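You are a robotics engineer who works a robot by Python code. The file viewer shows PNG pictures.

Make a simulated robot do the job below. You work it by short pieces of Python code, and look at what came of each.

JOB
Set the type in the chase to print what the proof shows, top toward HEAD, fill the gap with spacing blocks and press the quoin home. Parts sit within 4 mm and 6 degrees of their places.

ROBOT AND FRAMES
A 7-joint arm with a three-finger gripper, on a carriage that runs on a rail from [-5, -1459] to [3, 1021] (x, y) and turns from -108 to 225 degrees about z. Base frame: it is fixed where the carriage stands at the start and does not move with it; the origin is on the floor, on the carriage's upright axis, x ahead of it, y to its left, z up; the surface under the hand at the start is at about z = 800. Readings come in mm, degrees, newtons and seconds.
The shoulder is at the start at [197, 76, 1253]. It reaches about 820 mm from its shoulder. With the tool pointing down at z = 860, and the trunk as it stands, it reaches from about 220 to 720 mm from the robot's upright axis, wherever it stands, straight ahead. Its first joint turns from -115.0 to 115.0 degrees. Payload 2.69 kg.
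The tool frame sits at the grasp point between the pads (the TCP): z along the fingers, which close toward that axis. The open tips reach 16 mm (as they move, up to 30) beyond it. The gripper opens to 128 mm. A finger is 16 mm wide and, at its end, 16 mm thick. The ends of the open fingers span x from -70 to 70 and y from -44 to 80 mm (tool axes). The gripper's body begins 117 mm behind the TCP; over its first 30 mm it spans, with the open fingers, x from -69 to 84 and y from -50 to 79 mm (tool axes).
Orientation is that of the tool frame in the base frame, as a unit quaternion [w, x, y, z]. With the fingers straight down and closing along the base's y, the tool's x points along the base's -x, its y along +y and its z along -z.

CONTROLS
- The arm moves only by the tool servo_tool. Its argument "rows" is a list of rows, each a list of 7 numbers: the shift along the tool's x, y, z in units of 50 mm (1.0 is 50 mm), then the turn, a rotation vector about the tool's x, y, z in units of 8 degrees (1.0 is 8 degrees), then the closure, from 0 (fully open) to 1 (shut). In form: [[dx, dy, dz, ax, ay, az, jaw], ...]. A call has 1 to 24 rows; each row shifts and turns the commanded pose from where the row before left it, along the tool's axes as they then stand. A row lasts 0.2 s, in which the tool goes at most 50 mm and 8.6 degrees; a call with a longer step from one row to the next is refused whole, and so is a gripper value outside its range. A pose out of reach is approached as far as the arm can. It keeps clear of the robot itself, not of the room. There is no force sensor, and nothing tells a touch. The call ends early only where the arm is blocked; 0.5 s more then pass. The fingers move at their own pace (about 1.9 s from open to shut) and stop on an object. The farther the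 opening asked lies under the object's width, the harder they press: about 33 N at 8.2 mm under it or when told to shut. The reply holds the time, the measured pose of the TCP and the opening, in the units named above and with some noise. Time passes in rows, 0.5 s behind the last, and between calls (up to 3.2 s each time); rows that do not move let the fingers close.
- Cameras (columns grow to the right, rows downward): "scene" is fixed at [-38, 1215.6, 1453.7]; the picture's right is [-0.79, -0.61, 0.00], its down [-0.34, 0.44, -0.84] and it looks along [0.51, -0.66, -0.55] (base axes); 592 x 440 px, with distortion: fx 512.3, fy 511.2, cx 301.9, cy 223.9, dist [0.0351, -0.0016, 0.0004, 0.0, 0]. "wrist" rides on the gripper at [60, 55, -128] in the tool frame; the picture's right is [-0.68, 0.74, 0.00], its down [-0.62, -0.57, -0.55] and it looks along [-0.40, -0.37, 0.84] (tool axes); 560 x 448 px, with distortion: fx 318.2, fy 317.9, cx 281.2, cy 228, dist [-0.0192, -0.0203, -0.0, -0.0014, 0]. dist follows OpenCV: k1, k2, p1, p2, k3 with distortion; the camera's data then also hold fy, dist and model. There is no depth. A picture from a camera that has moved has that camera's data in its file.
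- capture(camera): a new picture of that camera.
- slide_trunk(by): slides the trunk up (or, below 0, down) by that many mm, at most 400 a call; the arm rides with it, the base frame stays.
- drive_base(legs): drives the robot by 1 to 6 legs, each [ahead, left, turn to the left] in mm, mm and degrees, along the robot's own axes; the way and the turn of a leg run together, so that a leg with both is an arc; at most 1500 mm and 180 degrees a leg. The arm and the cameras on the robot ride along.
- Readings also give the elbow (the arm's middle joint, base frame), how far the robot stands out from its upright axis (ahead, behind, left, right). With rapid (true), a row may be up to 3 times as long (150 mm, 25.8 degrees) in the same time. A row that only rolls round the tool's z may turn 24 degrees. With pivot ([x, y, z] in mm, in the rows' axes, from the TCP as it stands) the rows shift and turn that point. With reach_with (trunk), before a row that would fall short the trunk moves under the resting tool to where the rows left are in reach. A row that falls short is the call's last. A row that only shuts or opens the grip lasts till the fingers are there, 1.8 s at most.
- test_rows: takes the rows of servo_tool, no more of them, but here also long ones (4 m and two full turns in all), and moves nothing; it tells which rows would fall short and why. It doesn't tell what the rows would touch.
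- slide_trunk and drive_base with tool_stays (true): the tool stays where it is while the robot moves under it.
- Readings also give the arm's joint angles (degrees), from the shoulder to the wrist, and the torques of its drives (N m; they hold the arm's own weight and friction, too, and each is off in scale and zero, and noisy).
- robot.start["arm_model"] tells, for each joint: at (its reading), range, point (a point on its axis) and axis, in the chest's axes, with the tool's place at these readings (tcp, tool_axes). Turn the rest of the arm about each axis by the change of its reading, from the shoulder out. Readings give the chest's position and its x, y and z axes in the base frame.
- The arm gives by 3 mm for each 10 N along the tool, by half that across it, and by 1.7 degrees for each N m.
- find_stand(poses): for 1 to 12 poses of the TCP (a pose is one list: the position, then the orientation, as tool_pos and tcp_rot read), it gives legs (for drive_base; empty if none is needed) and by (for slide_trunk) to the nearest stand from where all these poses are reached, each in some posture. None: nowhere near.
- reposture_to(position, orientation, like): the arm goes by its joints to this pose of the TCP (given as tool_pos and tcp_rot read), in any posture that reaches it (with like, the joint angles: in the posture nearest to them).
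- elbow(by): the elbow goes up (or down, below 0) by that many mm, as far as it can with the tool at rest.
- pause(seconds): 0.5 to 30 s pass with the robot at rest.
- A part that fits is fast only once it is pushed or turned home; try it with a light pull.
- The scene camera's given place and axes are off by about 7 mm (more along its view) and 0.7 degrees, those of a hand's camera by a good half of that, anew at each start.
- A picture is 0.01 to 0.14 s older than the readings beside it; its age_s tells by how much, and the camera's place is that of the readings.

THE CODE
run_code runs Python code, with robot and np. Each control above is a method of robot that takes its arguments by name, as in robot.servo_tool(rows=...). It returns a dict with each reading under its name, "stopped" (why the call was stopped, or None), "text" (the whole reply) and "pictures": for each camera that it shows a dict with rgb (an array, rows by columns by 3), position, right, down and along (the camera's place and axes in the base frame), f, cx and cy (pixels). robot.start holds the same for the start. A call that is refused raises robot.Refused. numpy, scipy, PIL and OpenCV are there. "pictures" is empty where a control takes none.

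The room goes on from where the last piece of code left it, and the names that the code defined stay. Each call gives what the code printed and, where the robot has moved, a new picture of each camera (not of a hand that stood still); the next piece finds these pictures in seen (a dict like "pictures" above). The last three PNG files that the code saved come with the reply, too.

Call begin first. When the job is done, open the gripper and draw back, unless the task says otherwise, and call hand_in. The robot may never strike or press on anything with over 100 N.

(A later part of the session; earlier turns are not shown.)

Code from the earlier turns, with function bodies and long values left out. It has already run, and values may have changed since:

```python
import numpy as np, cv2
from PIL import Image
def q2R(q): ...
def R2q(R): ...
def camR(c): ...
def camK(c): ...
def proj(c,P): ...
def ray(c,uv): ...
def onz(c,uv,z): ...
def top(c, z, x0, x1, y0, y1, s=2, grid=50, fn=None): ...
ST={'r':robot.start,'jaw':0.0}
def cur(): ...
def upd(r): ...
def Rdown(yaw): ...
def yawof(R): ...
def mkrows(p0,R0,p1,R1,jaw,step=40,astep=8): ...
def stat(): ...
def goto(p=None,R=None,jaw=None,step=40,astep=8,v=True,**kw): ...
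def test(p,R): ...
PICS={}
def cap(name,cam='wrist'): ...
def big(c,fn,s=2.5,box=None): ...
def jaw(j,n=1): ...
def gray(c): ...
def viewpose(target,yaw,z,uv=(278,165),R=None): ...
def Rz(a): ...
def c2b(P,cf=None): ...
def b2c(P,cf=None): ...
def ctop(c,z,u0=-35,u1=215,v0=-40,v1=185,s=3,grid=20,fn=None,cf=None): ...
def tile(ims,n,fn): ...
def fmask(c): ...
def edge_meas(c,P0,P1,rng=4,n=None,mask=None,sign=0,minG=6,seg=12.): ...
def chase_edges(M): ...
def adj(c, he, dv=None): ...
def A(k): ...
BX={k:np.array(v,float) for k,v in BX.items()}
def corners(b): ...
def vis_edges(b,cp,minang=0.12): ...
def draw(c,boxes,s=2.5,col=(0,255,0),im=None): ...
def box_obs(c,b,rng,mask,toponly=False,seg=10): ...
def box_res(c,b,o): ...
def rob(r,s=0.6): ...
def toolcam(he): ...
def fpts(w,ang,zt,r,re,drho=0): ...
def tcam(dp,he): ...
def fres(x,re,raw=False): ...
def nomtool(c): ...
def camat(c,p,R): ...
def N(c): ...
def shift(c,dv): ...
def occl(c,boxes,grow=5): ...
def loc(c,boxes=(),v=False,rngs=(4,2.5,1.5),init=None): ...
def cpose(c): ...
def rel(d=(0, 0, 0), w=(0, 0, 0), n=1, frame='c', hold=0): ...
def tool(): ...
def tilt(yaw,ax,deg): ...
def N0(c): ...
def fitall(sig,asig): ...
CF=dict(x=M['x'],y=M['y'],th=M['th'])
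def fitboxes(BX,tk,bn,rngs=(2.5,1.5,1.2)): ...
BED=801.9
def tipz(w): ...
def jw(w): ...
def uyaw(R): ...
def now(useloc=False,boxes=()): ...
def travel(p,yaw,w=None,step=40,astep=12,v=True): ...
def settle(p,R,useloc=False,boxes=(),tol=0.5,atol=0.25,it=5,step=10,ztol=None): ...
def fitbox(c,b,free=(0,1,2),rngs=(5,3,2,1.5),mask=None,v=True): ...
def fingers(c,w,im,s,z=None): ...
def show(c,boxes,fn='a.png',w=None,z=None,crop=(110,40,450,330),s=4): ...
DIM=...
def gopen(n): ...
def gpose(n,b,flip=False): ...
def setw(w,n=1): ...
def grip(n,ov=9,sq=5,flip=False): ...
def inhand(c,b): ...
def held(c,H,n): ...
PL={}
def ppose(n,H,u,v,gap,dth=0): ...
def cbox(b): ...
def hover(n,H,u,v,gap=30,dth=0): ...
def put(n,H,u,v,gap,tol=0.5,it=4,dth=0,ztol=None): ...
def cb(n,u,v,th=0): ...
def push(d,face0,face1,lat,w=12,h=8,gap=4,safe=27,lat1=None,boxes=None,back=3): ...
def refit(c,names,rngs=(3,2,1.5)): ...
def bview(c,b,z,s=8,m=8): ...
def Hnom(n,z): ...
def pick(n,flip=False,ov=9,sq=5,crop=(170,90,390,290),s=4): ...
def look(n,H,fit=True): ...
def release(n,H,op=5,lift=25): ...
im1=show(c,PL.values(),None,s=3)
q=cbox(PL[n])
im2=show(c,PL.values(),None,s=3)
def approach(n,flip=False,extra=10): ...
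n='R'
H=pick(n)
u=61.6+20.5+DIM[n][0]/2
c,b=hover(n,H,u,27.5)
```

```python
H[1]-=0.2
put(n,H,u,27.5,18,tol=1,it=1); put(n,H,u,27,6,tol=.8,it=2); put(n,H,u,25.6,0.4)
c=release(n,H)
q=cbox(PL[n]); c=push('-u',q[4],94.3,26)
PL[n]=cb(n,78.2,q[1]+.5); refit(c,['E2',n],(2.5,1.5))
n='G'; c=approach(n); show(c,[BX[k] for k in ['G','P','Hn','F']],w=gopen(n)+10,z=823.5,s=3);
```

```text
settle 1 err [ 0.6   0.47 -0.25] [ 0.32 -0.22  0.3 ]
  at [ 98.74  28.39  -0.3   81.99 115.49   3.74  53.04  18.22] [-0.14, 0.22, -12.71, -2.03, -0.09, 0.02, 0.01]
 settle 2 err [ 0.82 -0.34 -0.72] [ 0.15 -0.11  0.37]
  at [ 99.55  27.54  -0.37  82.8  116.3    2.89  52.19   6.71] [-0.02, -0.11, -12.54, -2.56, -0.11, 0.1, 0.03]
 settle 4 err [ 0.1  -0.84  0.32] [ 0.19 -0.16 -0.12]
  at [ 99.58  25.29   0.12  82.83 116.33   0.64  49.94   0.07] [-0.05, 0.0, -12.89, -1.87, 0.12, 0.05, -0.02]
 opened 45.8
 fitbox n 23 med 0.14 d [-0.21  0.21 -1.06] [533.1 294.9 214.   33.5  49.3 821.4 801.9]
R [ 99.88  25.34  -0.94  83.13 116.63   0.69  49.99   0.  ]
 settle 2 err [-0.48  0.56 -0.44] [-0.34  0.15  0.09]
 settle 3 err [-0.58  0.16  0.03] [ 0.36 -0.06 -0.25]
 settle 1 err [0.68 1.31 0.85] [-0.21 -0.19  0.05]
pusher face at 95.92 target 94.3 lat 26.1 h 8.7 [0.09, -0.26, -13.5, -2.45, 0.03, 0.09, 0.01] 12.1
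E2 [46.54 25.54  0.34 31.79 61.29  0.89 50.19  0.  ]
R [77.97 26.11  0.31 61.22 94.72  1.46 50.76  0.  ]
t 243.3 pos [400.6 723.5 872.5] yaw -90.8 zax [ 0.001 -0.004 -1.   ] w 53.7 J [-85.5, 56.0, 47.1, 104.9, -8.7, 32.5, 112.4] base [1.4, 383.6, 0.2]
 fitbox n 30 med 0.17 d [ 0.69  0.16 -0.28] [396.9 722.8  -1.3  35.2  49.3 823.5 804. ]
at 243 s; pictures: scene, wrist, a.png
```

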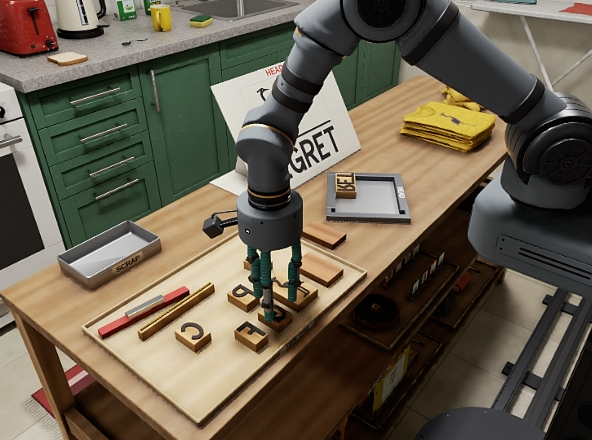

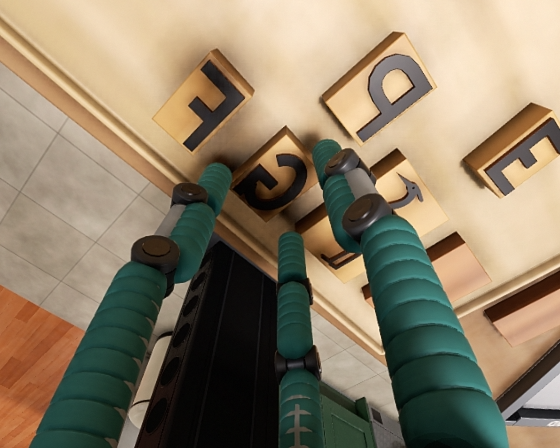

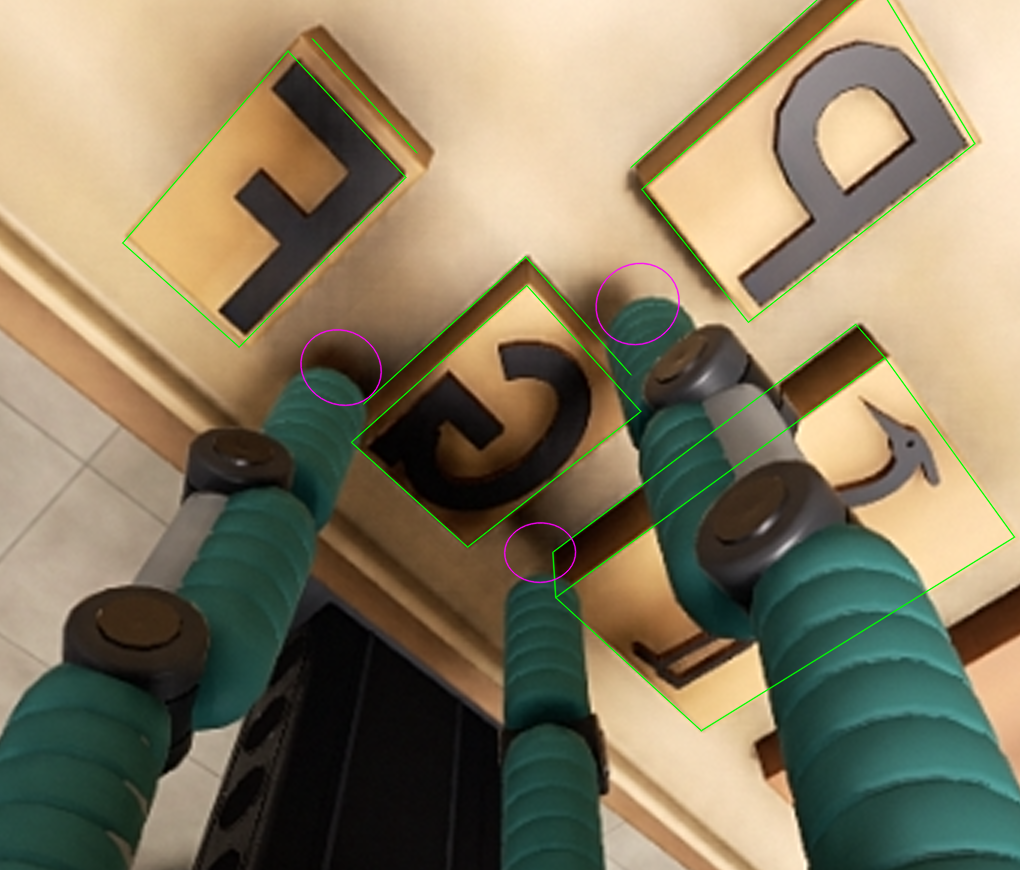

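```python
H=pick(n)
u=95+20.5+DIM[n][0]/2
c,b=hover(n,H,u,27.5); refit(c,['E2','R'],(2,1.5)); show(c,[b]+list(PL.values()),s=3);
```

```text
settle 2 err [0.4  0.27 0.08] [0.21 0.15 0.18]
 settle 4 err [ 0.3  -0.17  0.09] [ 0.06  0.17 -0.1 ]
width 42.3 expected 43.1 [0.08, -0.3, -13.15, -2.74, -0.04, -0.01, 0.02]
42.3
 fitbox n 15 med 0.11 d [-0.34  0.36 -0.55] [396.1 721.7  -1.6  35.2  49.3 863.3 843.8]
in hand [ 0.36 -3.44 21.32 -0.55] nominal [ 0.   -3.09 21.32  0.  ]
t 257.4 pos [512.2 324.2 916.6] yaw 125.2 zax [-0.004 -0.003 -1.   ] w 42.3 J [-18.3, 38.2, 34.0, 120.3, -8.0, 29.9, -152.2] base [1.4, 383.7, 0.2]
 loc n 48 med 0.16 dv [ 0.79  0.5  -0.87  0.   -0.05 -0.02]
 in hand fit [-0.11 -2.95 21.32  0.53]
 chase [131.58  26.75   0.19 113.98 149.18   2.1   51.4   30.7 ] w 42.3
E2 [46.71 25.55  0.18 31.96 61.46  0.9  50.2   0.  ]
R [78.29 25.91  0.04 61.54 95.04  1.26 50.56  0.  ]
at 258 s; pictures: scene, wrist, b.png, a.png
```

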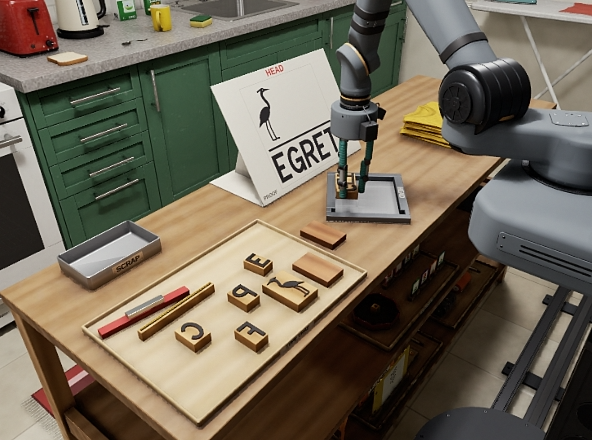

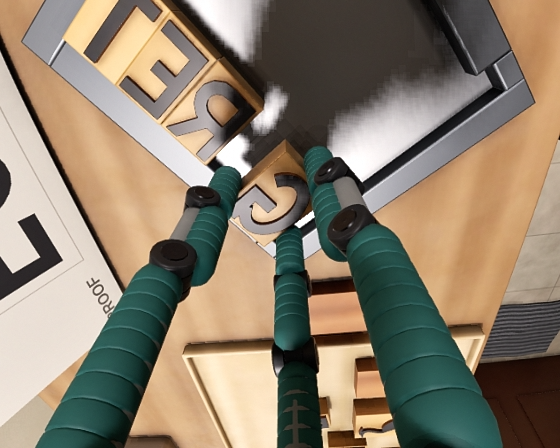

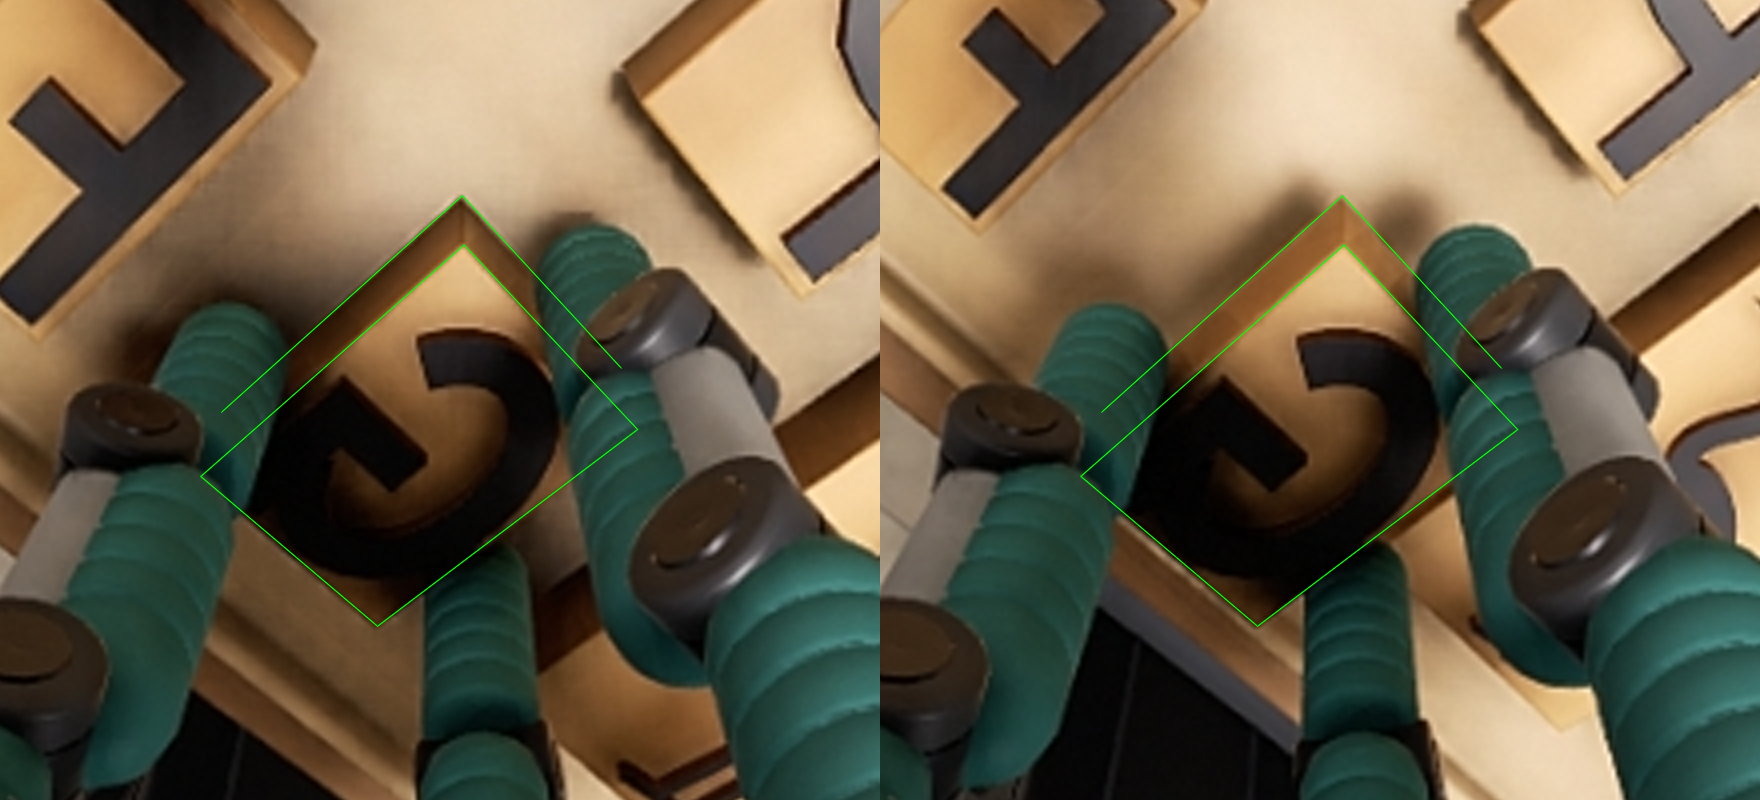

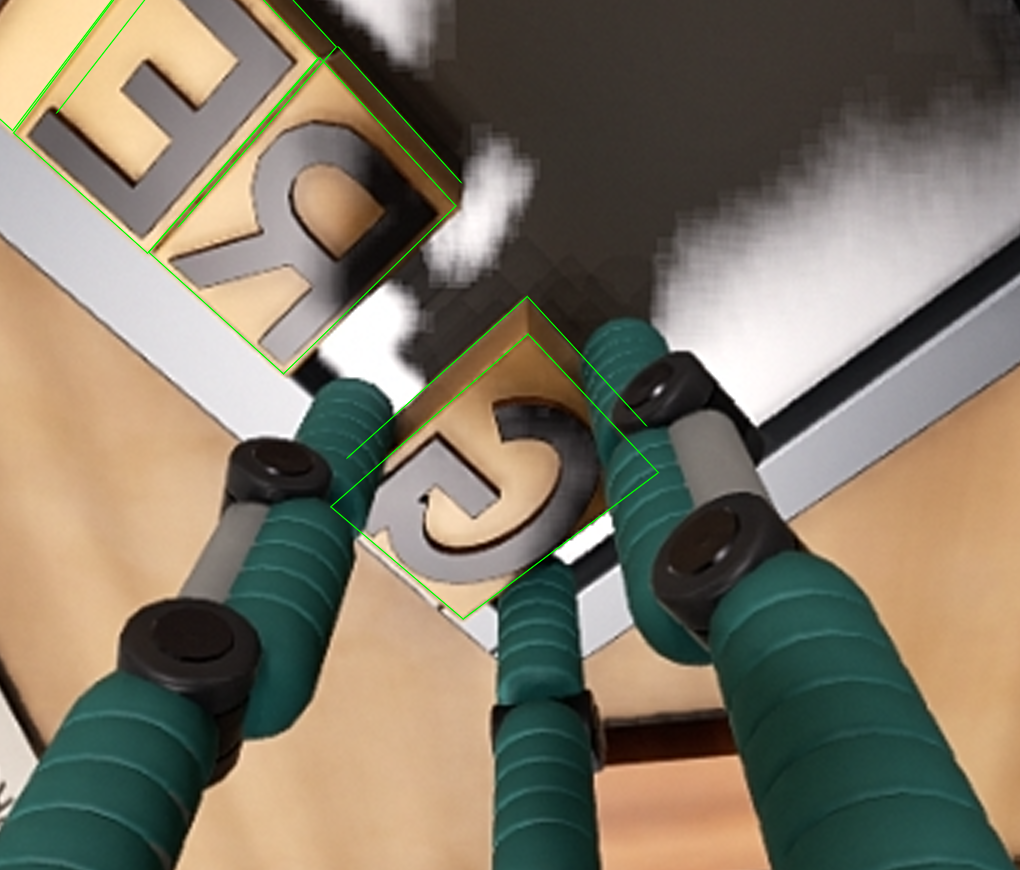

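```python
put(n,H,u,27.5,18,tol=1,it=1); put(n,H,u,27,6,tol=.8,it=2); put(n,H,u,25.6,0.4)
c=release(n,H)
q=cbox(PL[n]); c=push('-u',q[4],130.0,26,h=15.2)
PL[n]=cb(n,113,q[1]+.5); refit(c,['R',n],(2.5,1.5)); show(c,PL.values(),s=3);
```

```text
settle 1 err [ 1.18 -0.46  1.78] [-0.2   0.14 -0.13]
  at [134.2   28.12   0.13 116.6  151.8    3.47  52.77  16.23] [-0.31, 0.25, -12.59, -1.73, -0.02, -0.01, 0.04]
 settle 2 err [ 0.89  0.15 -1.11] [ 0.06 -0.15 -0.18]
  at [133.51  27.87   0.18 115.91 151.11   3.22  52.52   7.11] [0.19, -0.24, -12.41, -1.81, -0.03, 0.11, -0.02]
 settle 4 err [-0.13 -0.52  0.35] [0.26 0.09 0.23]
  at [133.35  25.23  -0.23 115.75 150.95   0.58  49.88   0.04] [-0.36, -0.13, -12.05, -1.93, -0.03, 0.04, 0.1]
 opened 47.9
 fitbox n 28 med 0.25 d [0.51 0.25 0.32] [514.6 322.7 215.1  35.2  49.3 821.4 801.9]
G [133.22  24.65   0.09 115.62 150.82  -0.    49.3    0.  ]
 settle 2 err [ 0.58  0.07 -0.17] [ 0.2   0.2  -0.21]
 settle 2 err [-0.06 -0.07 -0.52] [ 0.18  0.09 -0.1 ]
 settle 1 err [ 0.19 -1.84 -0.34] [-0.2  -0.24 -0.15]
pusher face at 130.3 target 130.0 lat 27.4 h 14.0 [0.92, 0.04, -13.06, -2.9, -0.03, -0.35, 0.03] 11.9
R [77.45 26.1  -0.11 60.7  94.2   1.45 50.75  0.  ]
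G [112.94  25.9   -0.22  95.34 130.54   1.25  50.55   0.  ]
at 276 s; pictures: scene, wrist, a.png
```

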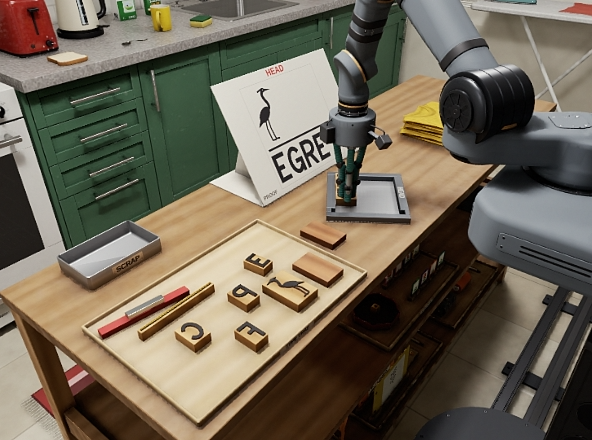

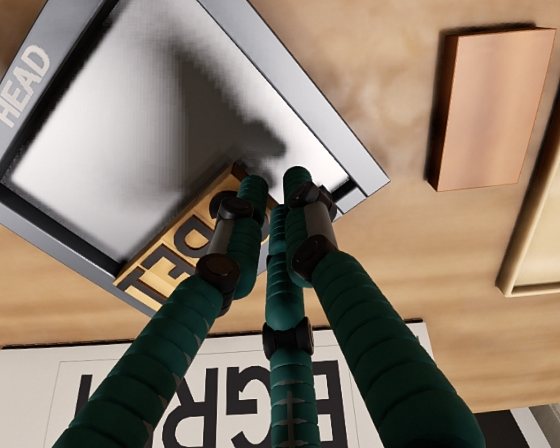

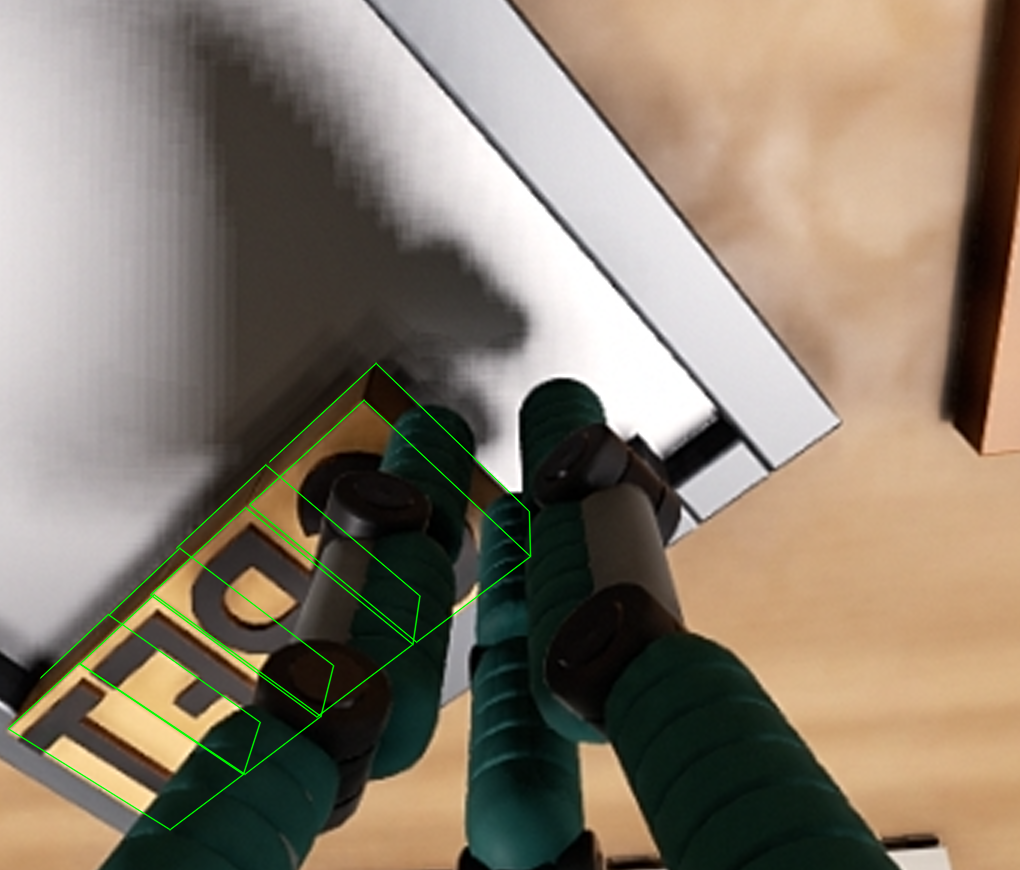

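```python
n='E1'; BX[n][:3]=[518.4,630.2,5.9]
c=approach(n,flip=True); H=pick(n,flip=True,ov=7.5); H[1]-=0.3
c,b=hover(n,H,160.5,28); refit(c,['R','G'],(2,1.5)); show(c,[b]+list(PL.values()),s=3);
```

```text
t 281.3 pos [513.  628.9 871.3] yaw 95.8 zax [ 0.006 -0.003 -1.   ] w 47.3 J [-48.9, 28.7, 46.9, 106.6, -8.2, 30.5, -82.8] base [1.4, 383.7, 0.2]
 fitbox n 29 med 0.57 d [-0.56  0.92  1.23] [517.8 631.1   7.1  29.5  49.3 823.5 804. ]
 settle 2 err [0.   0.47 0.19] [ 0.06 -0.46 -0.3 ]
 settle 4 err [1.17 0.03 1.13] [ 0.24 -0.22 -0.36]
width 35.7 expected 36.5 [-0.1, 0.09, -13.66, -2.48, 0.0, 0.06, 0.03]
35.7
 fitbox n 11 med 0.15 d [ 0.17 -0.11 -0.73] [519.1 631.5 186.1  29.5  49.3 866.2 846.7]
in hand [ 0.13 -6.53 21.9  -0.73] nominal [ 0.   -6.38 21.9   0.  ]
t 290.5 pos [488.2 339.9 916.5] yaw 125.0 zax [-0.    -0.009 -1.   ] w 35.7 J [-21.8, 41.5, 31.2, 127.2, -7.5, 24.8, -149.6] base [1.4, 383.7, 0.2]
 loc n 45 med 0.21 dv [-0.11 -0.24 -0.12  0.   -0.02  0.05]
 in hand fit [ 0.05 -5.95 21.9  -0.25]
 chase [159.2   28.99  -0.1  144.45 173.95   4.34  53.64  29.02] w 35.7
R [77.81 25.99 -0.18 61.06 94.56  1.34 50.64  0.  ]
G [113.2   25.82  -0.05  95.6  130.8    1.17  50.47   0.  ]
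at 291 s; pictures: scene, wrist, b.png, a.png
```

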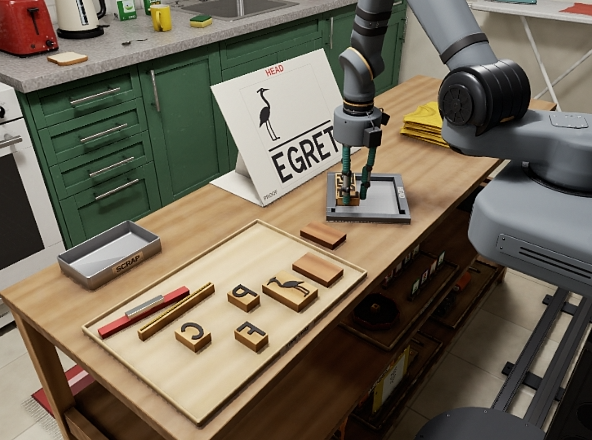

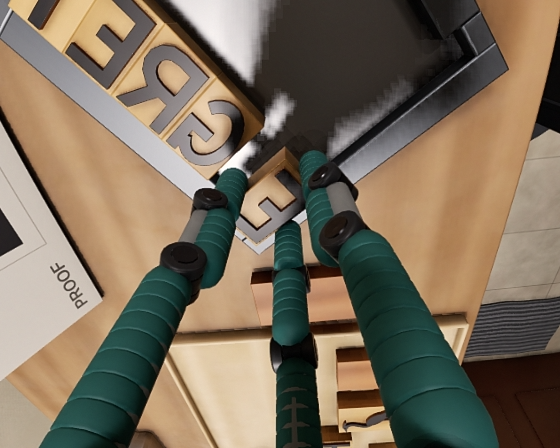

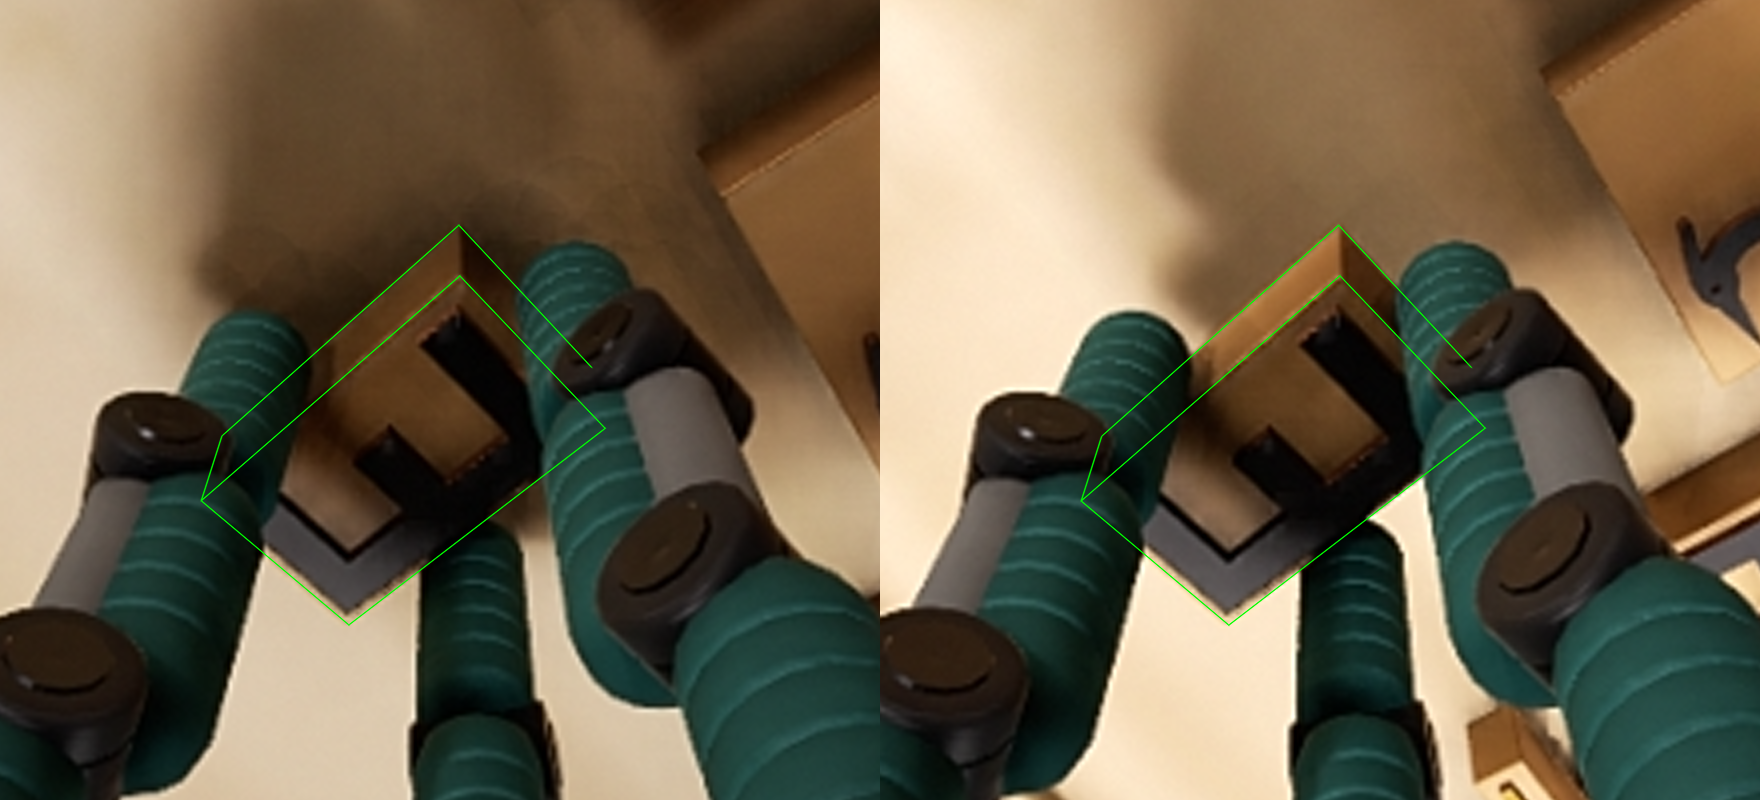

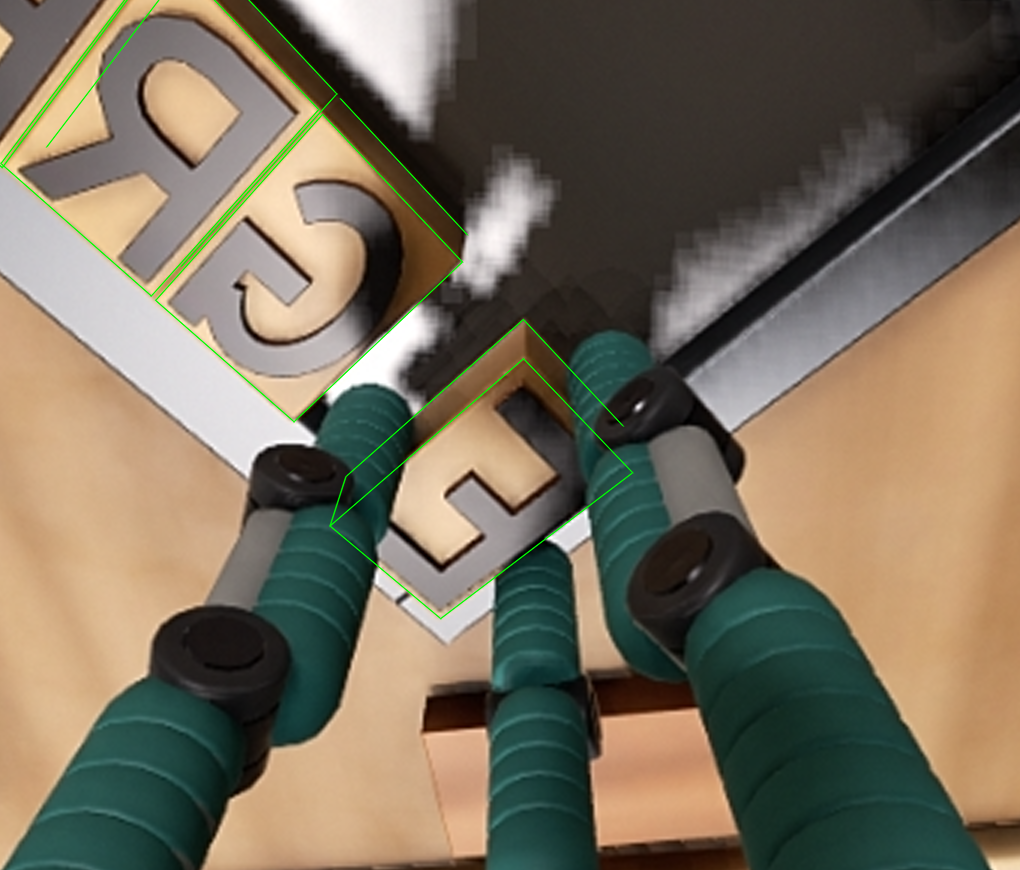

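```python
H[1]+=0.3
put(n,H,161.5,27.5,19,tol=.8,it=2); put(n,H,162,27.5,12.2,tol=.8,it=2); put(n,H,163.6,26.5,12,tol=.4,it=3,ztol=.8)
put(n,H,163.6,26.3,7.5,tol=.6,it=2); c=put(n,H,163.6,26,3.8,tol=.5,it=3)
im1=show(c,[held(c,H,n)]+list(PL.values()),None,s=3,crop=(150,60,420,300))
c=release(n,H,op=3.5); im2=show(c,PL.values(),None,s=3,crop=(150,60,420,300)); tile([im1,im2],2,'a.png')
```

```text
settle 2 err [-0.09  0.61 -0.73] [-0.01 -0.23  0.05]
  at [160.99  27.85  -0.05 146.24 175.74   3.2   52.5   19.71] [0.21, -0.54, -11.11, -1.81, 0.09, 0.09, -0.03]
 settle 2 err [-0.58 -0.52 -0.21] [ 0.05 -0.22 -0.04]
  at [162.13  26.81   0.04 147.38 176.88   2.16  51.46  12.39] [0.13, 0.18, -11.7, -1.68, 0.1, 0.11, -0.02]
 settle 3 err [0.09 0.15 0.88] [ 0.01 -0.22 -0.08]
  at [163.58  26.72   0.08 148.83 178.33   2.07  51.37  11.1 ] [0.72, -0.68, -11.02, -1.78, 0.05, 0.07, 0.04]
 settle 2 err [-0.33  0.1  -0.65] [0.17 0.48 0.06]
  at [163.17  25.98  -0.06 148.42 177.92   1.33  50.63   8.18] [-0.42, 0.29, -11.88, -1.3, -0.06, 0.01, 0.05]
 settle 3 err [ 0.27  0.13 -0.35] [-0.02 -0.22 -0.04]
  at [163.71  26.36   0.04 148.96 178.46   1.71  51.01   4.13] [0.37, 0.04, -11.88, -1.24, -0.05, -0.08, 0.01]
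 opened 40.3
 fitbox n 24 med 0.15 d [ 1.21  0.73 -1.21] [496.9 347.4 213.8  29.5  49.3 821.4 801.9]
E1 [163.6   24.95  -1.18 148.85 178.35   0.3   49.6    0.  ]
at 301 s; pictures: scene, wrist, a.png
```

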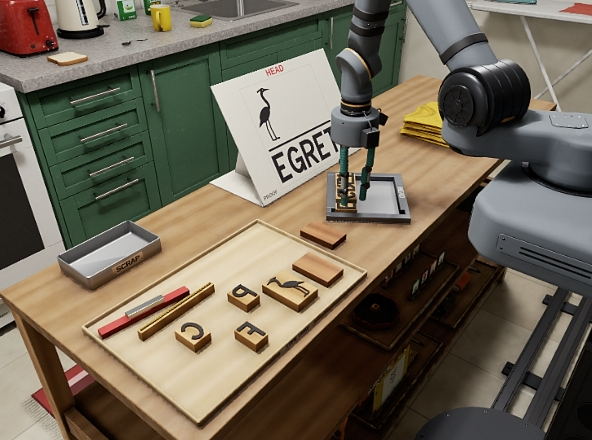

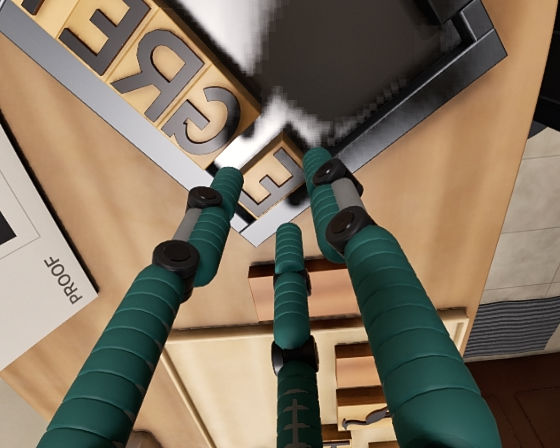

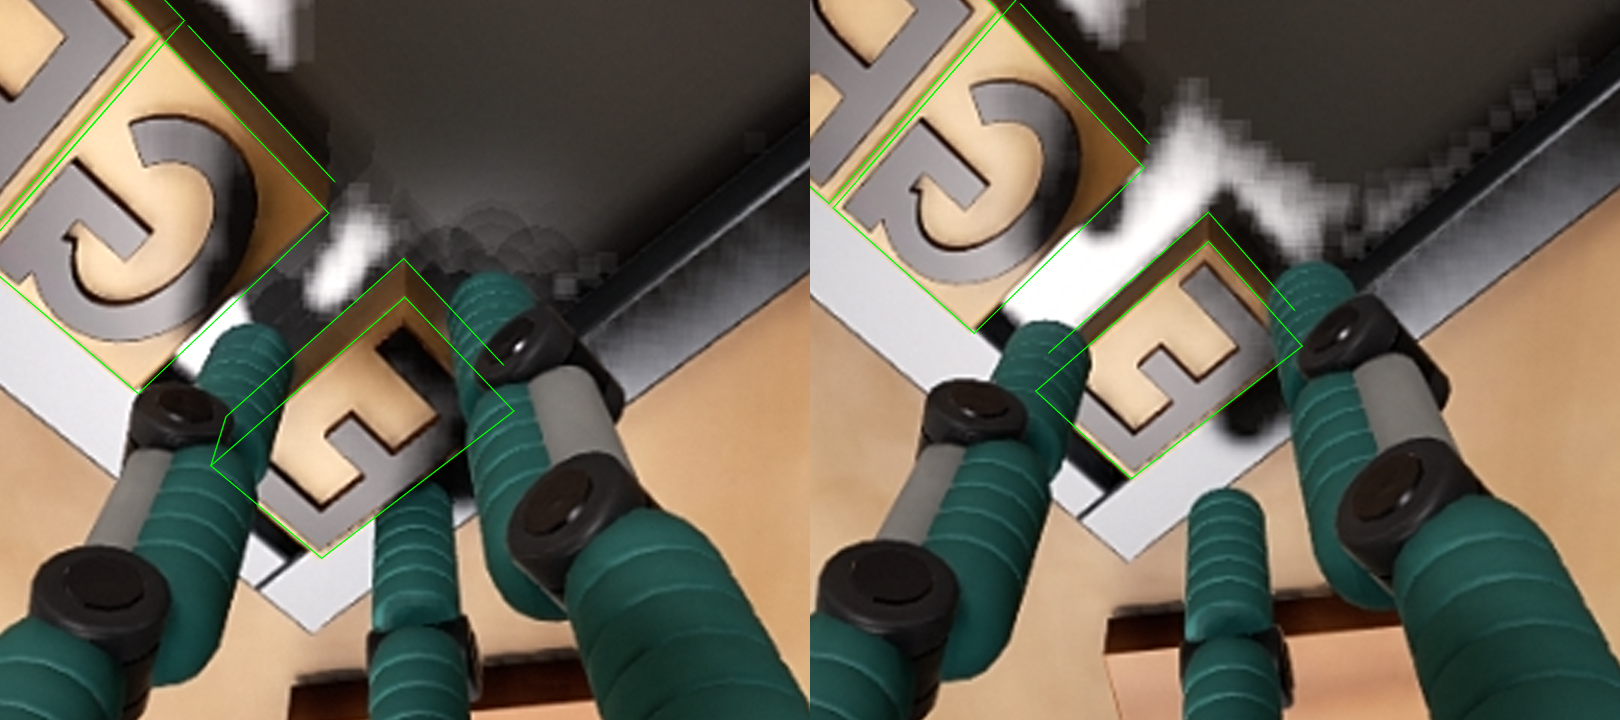

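```python
c=push('-u',178.4,159.8,26,h=15.4)
PL[n]=cb(n,145.3,25.7)
def survey(uv=(85,75),yaw=None,z=915,px=(278,130),names=None,fn='a.png',rngs=(2.5,1.5),zs=821.5,s=6):
    yaw=CF['th']-42.5 if yaw is None else yaw
    c=now()
    if c['p'][2]<885: travel([*c['p'][:2],890],uyaw(c['R']),v=False)
    p,R=viewpose(c2b([*uv,820])[0],yaw,z,uv=px); travel(p,yaw,w=127.6,v=False); rel(hold=6)
    c=now(True,list(PL.values())); refit(c,list(PL) if names is None else names,rngs)
    im=draw(c,[],1); o=ctop(c,zs,u0=-25,u1=205,v0=-25,v1=178,s=s,grid=0)
    for k,b in PL.items():
        q=b2c(corners(b)[:4]); px=np.c_[(q[:,0]+25)*s-.5,(178-q[:,1])*s-.5]
        for p_ in px: cv2.circle(o,tuple((p_*16).astype(int)),40,(0,255,0),-1,cv2.LINE_AA,4)
    Image.fromarray(o).save(fn); return c
c=survey(uv=(85,40),yaw=CF['th']-42.5,z=905,px=(278,110))
```

```text
settle 2 err [0.75 0.67 0.67] [ 0.16  0.49 -0.21]
 settle 3 err [0.16 0.53 0.32] [-0.24  0.13  0.27]
 settle 1 err [-0.76 -1.98 -0.11] [ 0.03  0.42 -0.27]
pusher face at 160.02 target 159.8 lat 25.1 h 15.9 [0.49, -0.41, -11.91, -1.77, 0.01, -0.05, -0.02] 12.5
T [16.19 25.61  0.05  0.59 31.79  0.96 50.26  0.  ]
E2 [46.47 25.75  0.17 31.72 61.22  1.1  50.4   0.  ]
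R [76.21 26.13  0.25 59.46 92.96  1.48 50.78  0.  ]
G [113.89  25.88  -0.03  96.29 131.49   1.23  50.53   0.  ]
E1 [146.15  25.25  -0.35 131.4  160.9    0.6   49.9    0.  ]
at 316 s; pictures: scene, wrist, a.png
```

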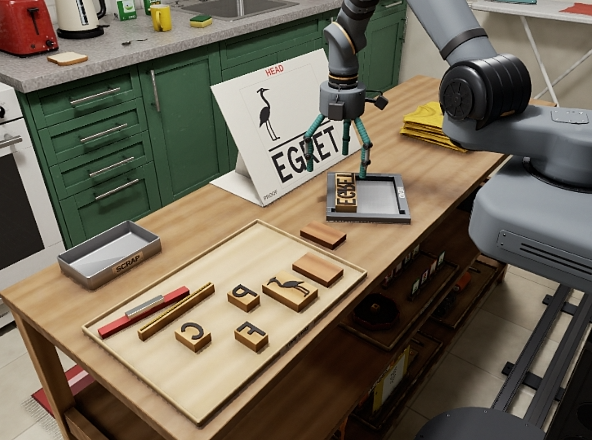

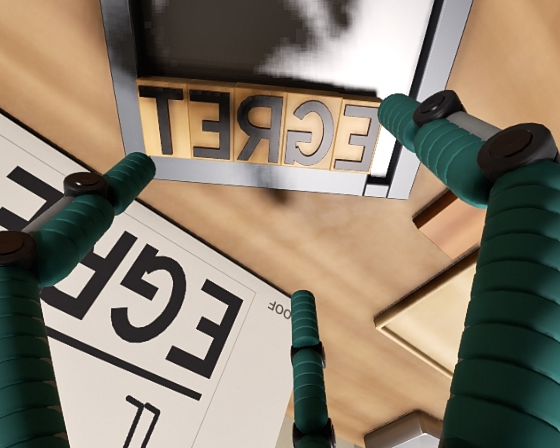

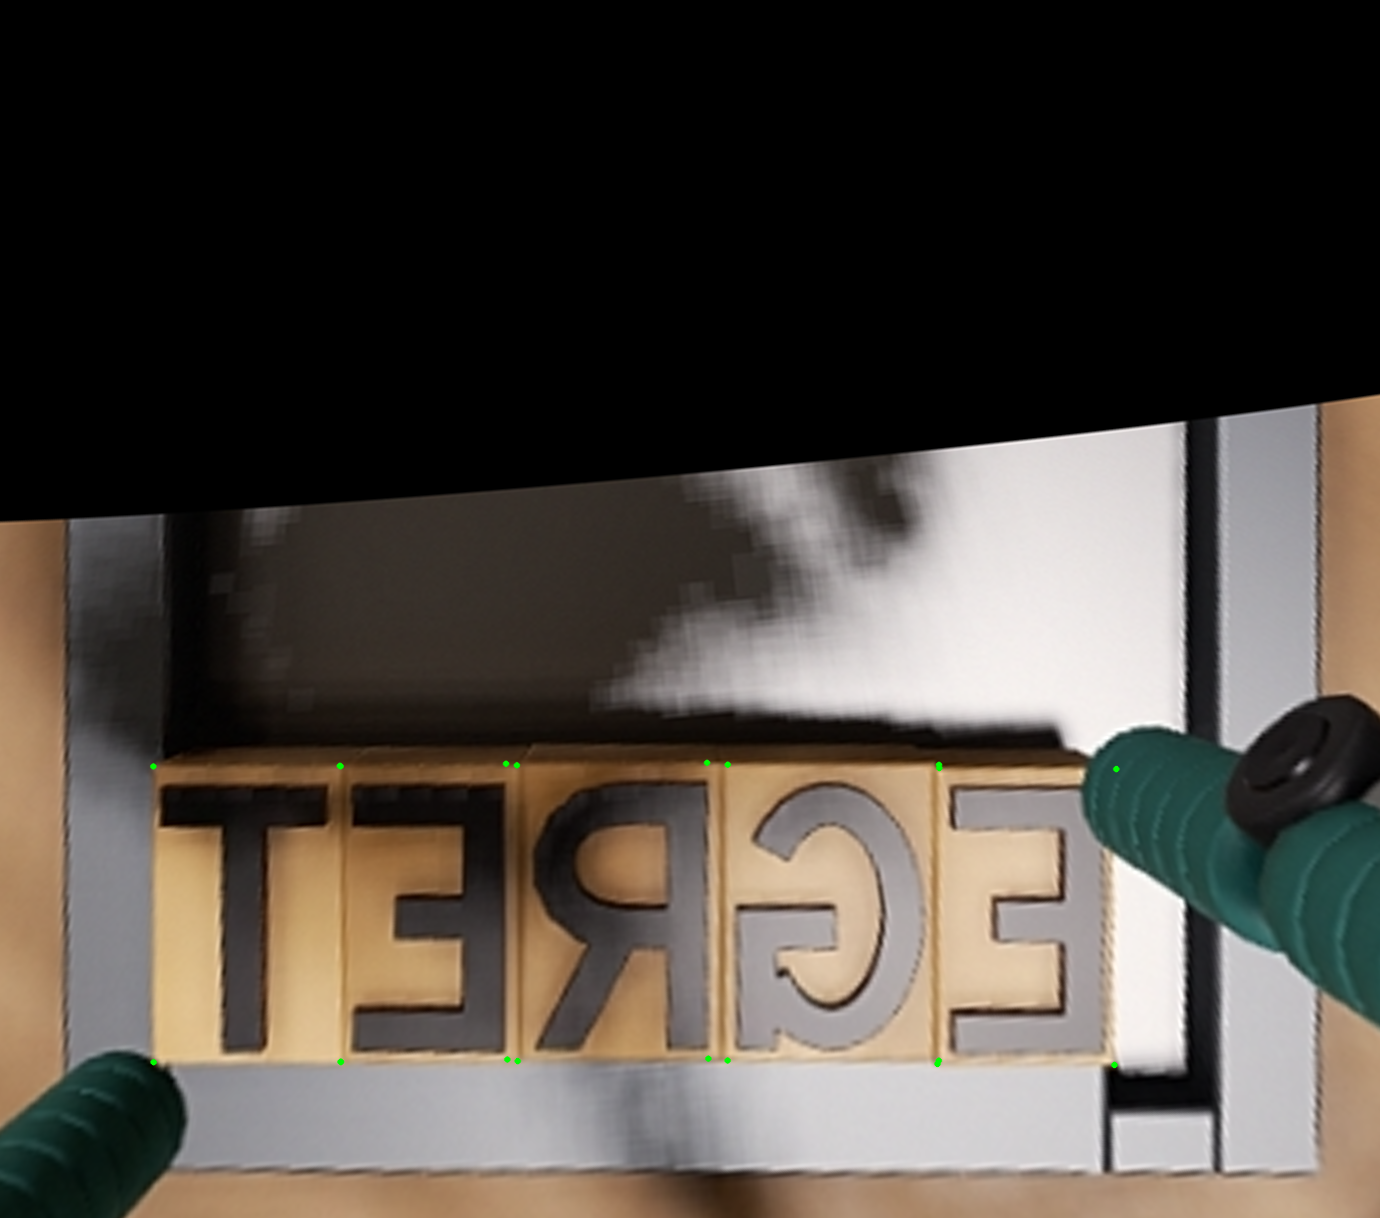

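```python
PL['R']=cb('R',78.2,26.0); PL['G']=cb('G',113.3,25.85); PL['E1']=cb('E1',146,25.25)
_gopen=gopen
def gopen(n):
    if n in('Ru','Qh'): return 2*((DIM[n][0]+16)/1.5-8)
    return 2*((DIM[n][0]/2+8)/0.866-8)
def bar_pose(n,b):
    th=b[2]-90; off=gopen(n)/2-b[3]/2
    return np.array(b[:2])-off*np.array([np.cos(np.radians(th)),np.sin(np.radians(th))]),th-90
n='Ru'; xy,yw=bar_pose(n,BX[n]); print(xy,yw,gopen(n))
travel([*xy,920],yw,w=gopen(n)+9); rel(hold=6)
travel([*xy,868],yw)
c=now(); b=fitbox(c,BX[n],free=(0,1,2,3,4),rngs=(3,2,1.5)); show(c,[b,BX['Q'],BX['Qh'],BX['C']],w=gopen(n)+9,z=823.5,s=3,crop=(60,0,520,380));
```

```text
[537.7053717  815.06900544] -91.03709533574622 20.0
t 321.9 pos [537.8 812.8 920.1] yaw -91.3 zax [ 0.  0. -1.] w 29.3 J [-61.8, 26.0, 64.0, 53.5, -20.6, 73.6, 106.8] base [1.4, 383.7, 0.2]
t 324.5 pos [541.9 815.8 870.1] yaw -91.0 zax [-0.001  0.001 -1.   ] w 29.3 J [-60.6, 24.3, 71.4, 49.8, -19.0, 69.0, 108.3] base [1.4, 383.6, 0.2]
 fitbox n 52 med 0.12 d [ 1.12 -1.08 -0.39  0.49 -0.52] [543.3 813.9  88.6  11.5 160.9 823.5 804. ]
at 324 s; pictures: scene, wrist, a.png
```

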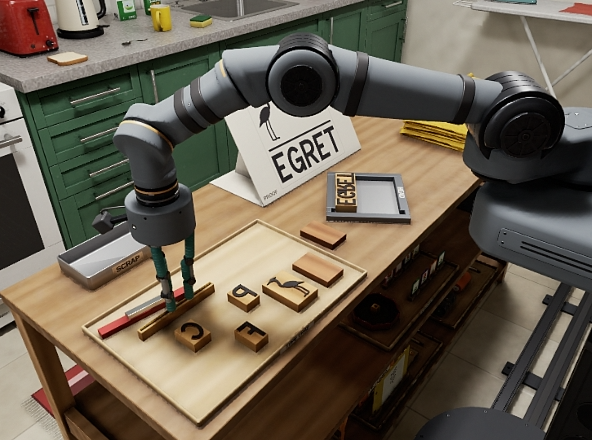

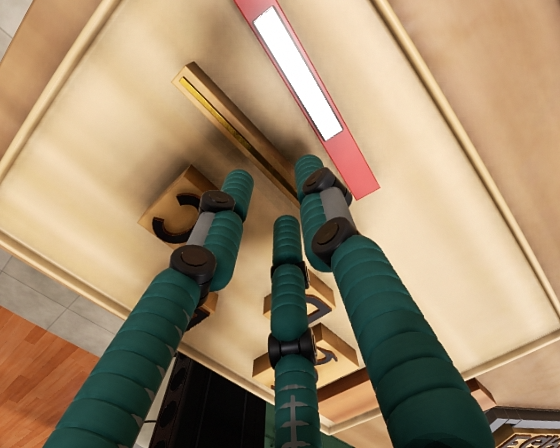

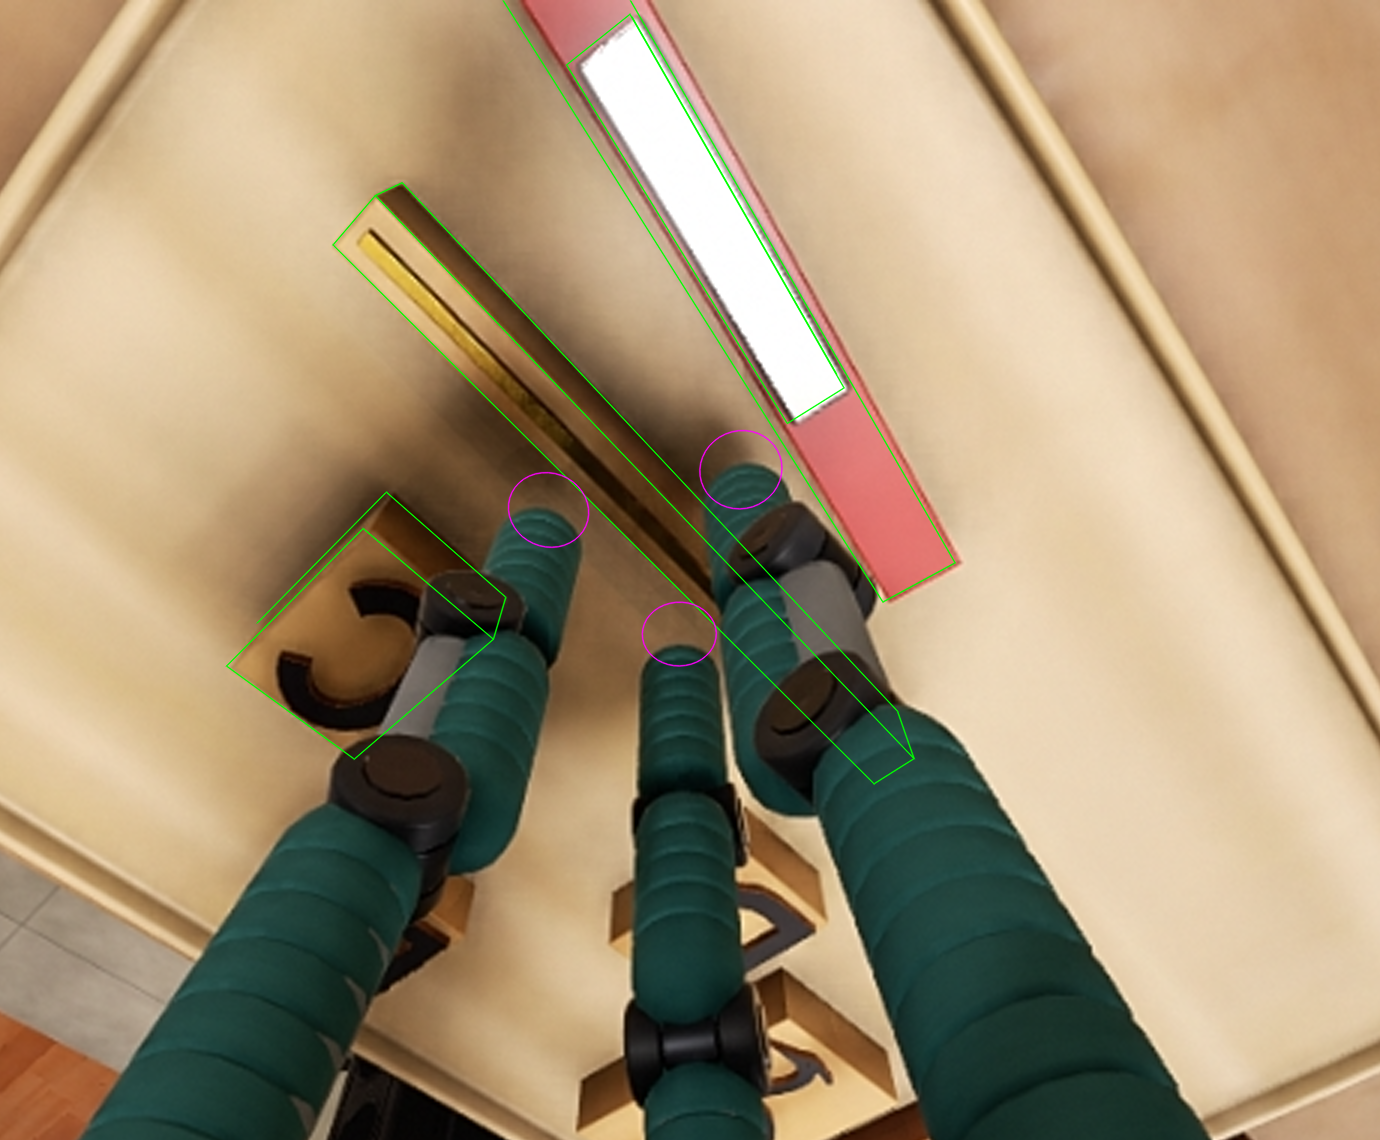

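```python
DIM['Ru']=(11.6,161.2); BX[n][3:5]=DIM[n]; BX[n][:3]=[542.7,814.6,88.8]
xy,yw=bar_pose(n,BX[n]); xy=xy-[1,0]; z=823.5-9.5+tipz(gopen(n))
settle([*xy,z+16],Rdown(yw),tol=0.7,it=3); settle([*xy,z+6],Rdown(yw),tol=0.7,it=2); c=settle([*xy,z],Rdown(yw),tol=0.7,it=3)
r=setw(gopen(n)-5); r=rel(hold=1); print('width',r['gripper_width'],gopen(n))
c=now(); b=fitbox(c,BX[n],rngs=(4,2.5,1.5)); H=inhand(c,b); print(H.round(2)); im1=show(c,[b],None,crop=(120,20,420,290),s=3)
r=rel((0,0,40),n=4,hold=1); print(r['gripper_width'])
c=now(); b=fitbox(c,held(c,H,n),rngs=(3,2,1.5)); print(inhand(c,b).round(2)); im2=show(c,[b],None,crop=(120,20,420,290),s=3); tile([im1,im2],2,'a.png')
```

```text
settle 3 err [-0.59 -0.91  1.92] [0.01 0.05 0.13]
 settle 2 err [ 0.64  0.11 -0.69] [-0.02  0.09  0.07]
 settle 3 err [-1.19  0.36 -0.67] [ 0.08 -0.32 -0.14]
width 20.7 20.800000000000004
 fitbox n 45 med 0.14 d [-0.25  0.1  -0.02] [542.5 814.7  88.8  11.6 161.2 823.5 804. ]
[-0.04  4.32 20.21 89.91]
20.7
 fitbox n 48 med 0.2 d [-0.04 -0.11 -0.1 ] [540.7 812.7  88.6  11.6 161.2 863.5 844. ]
[-0.15  4.28 20.21 89.82]
at 333 s; pictures: scene, wrist, a.png
```

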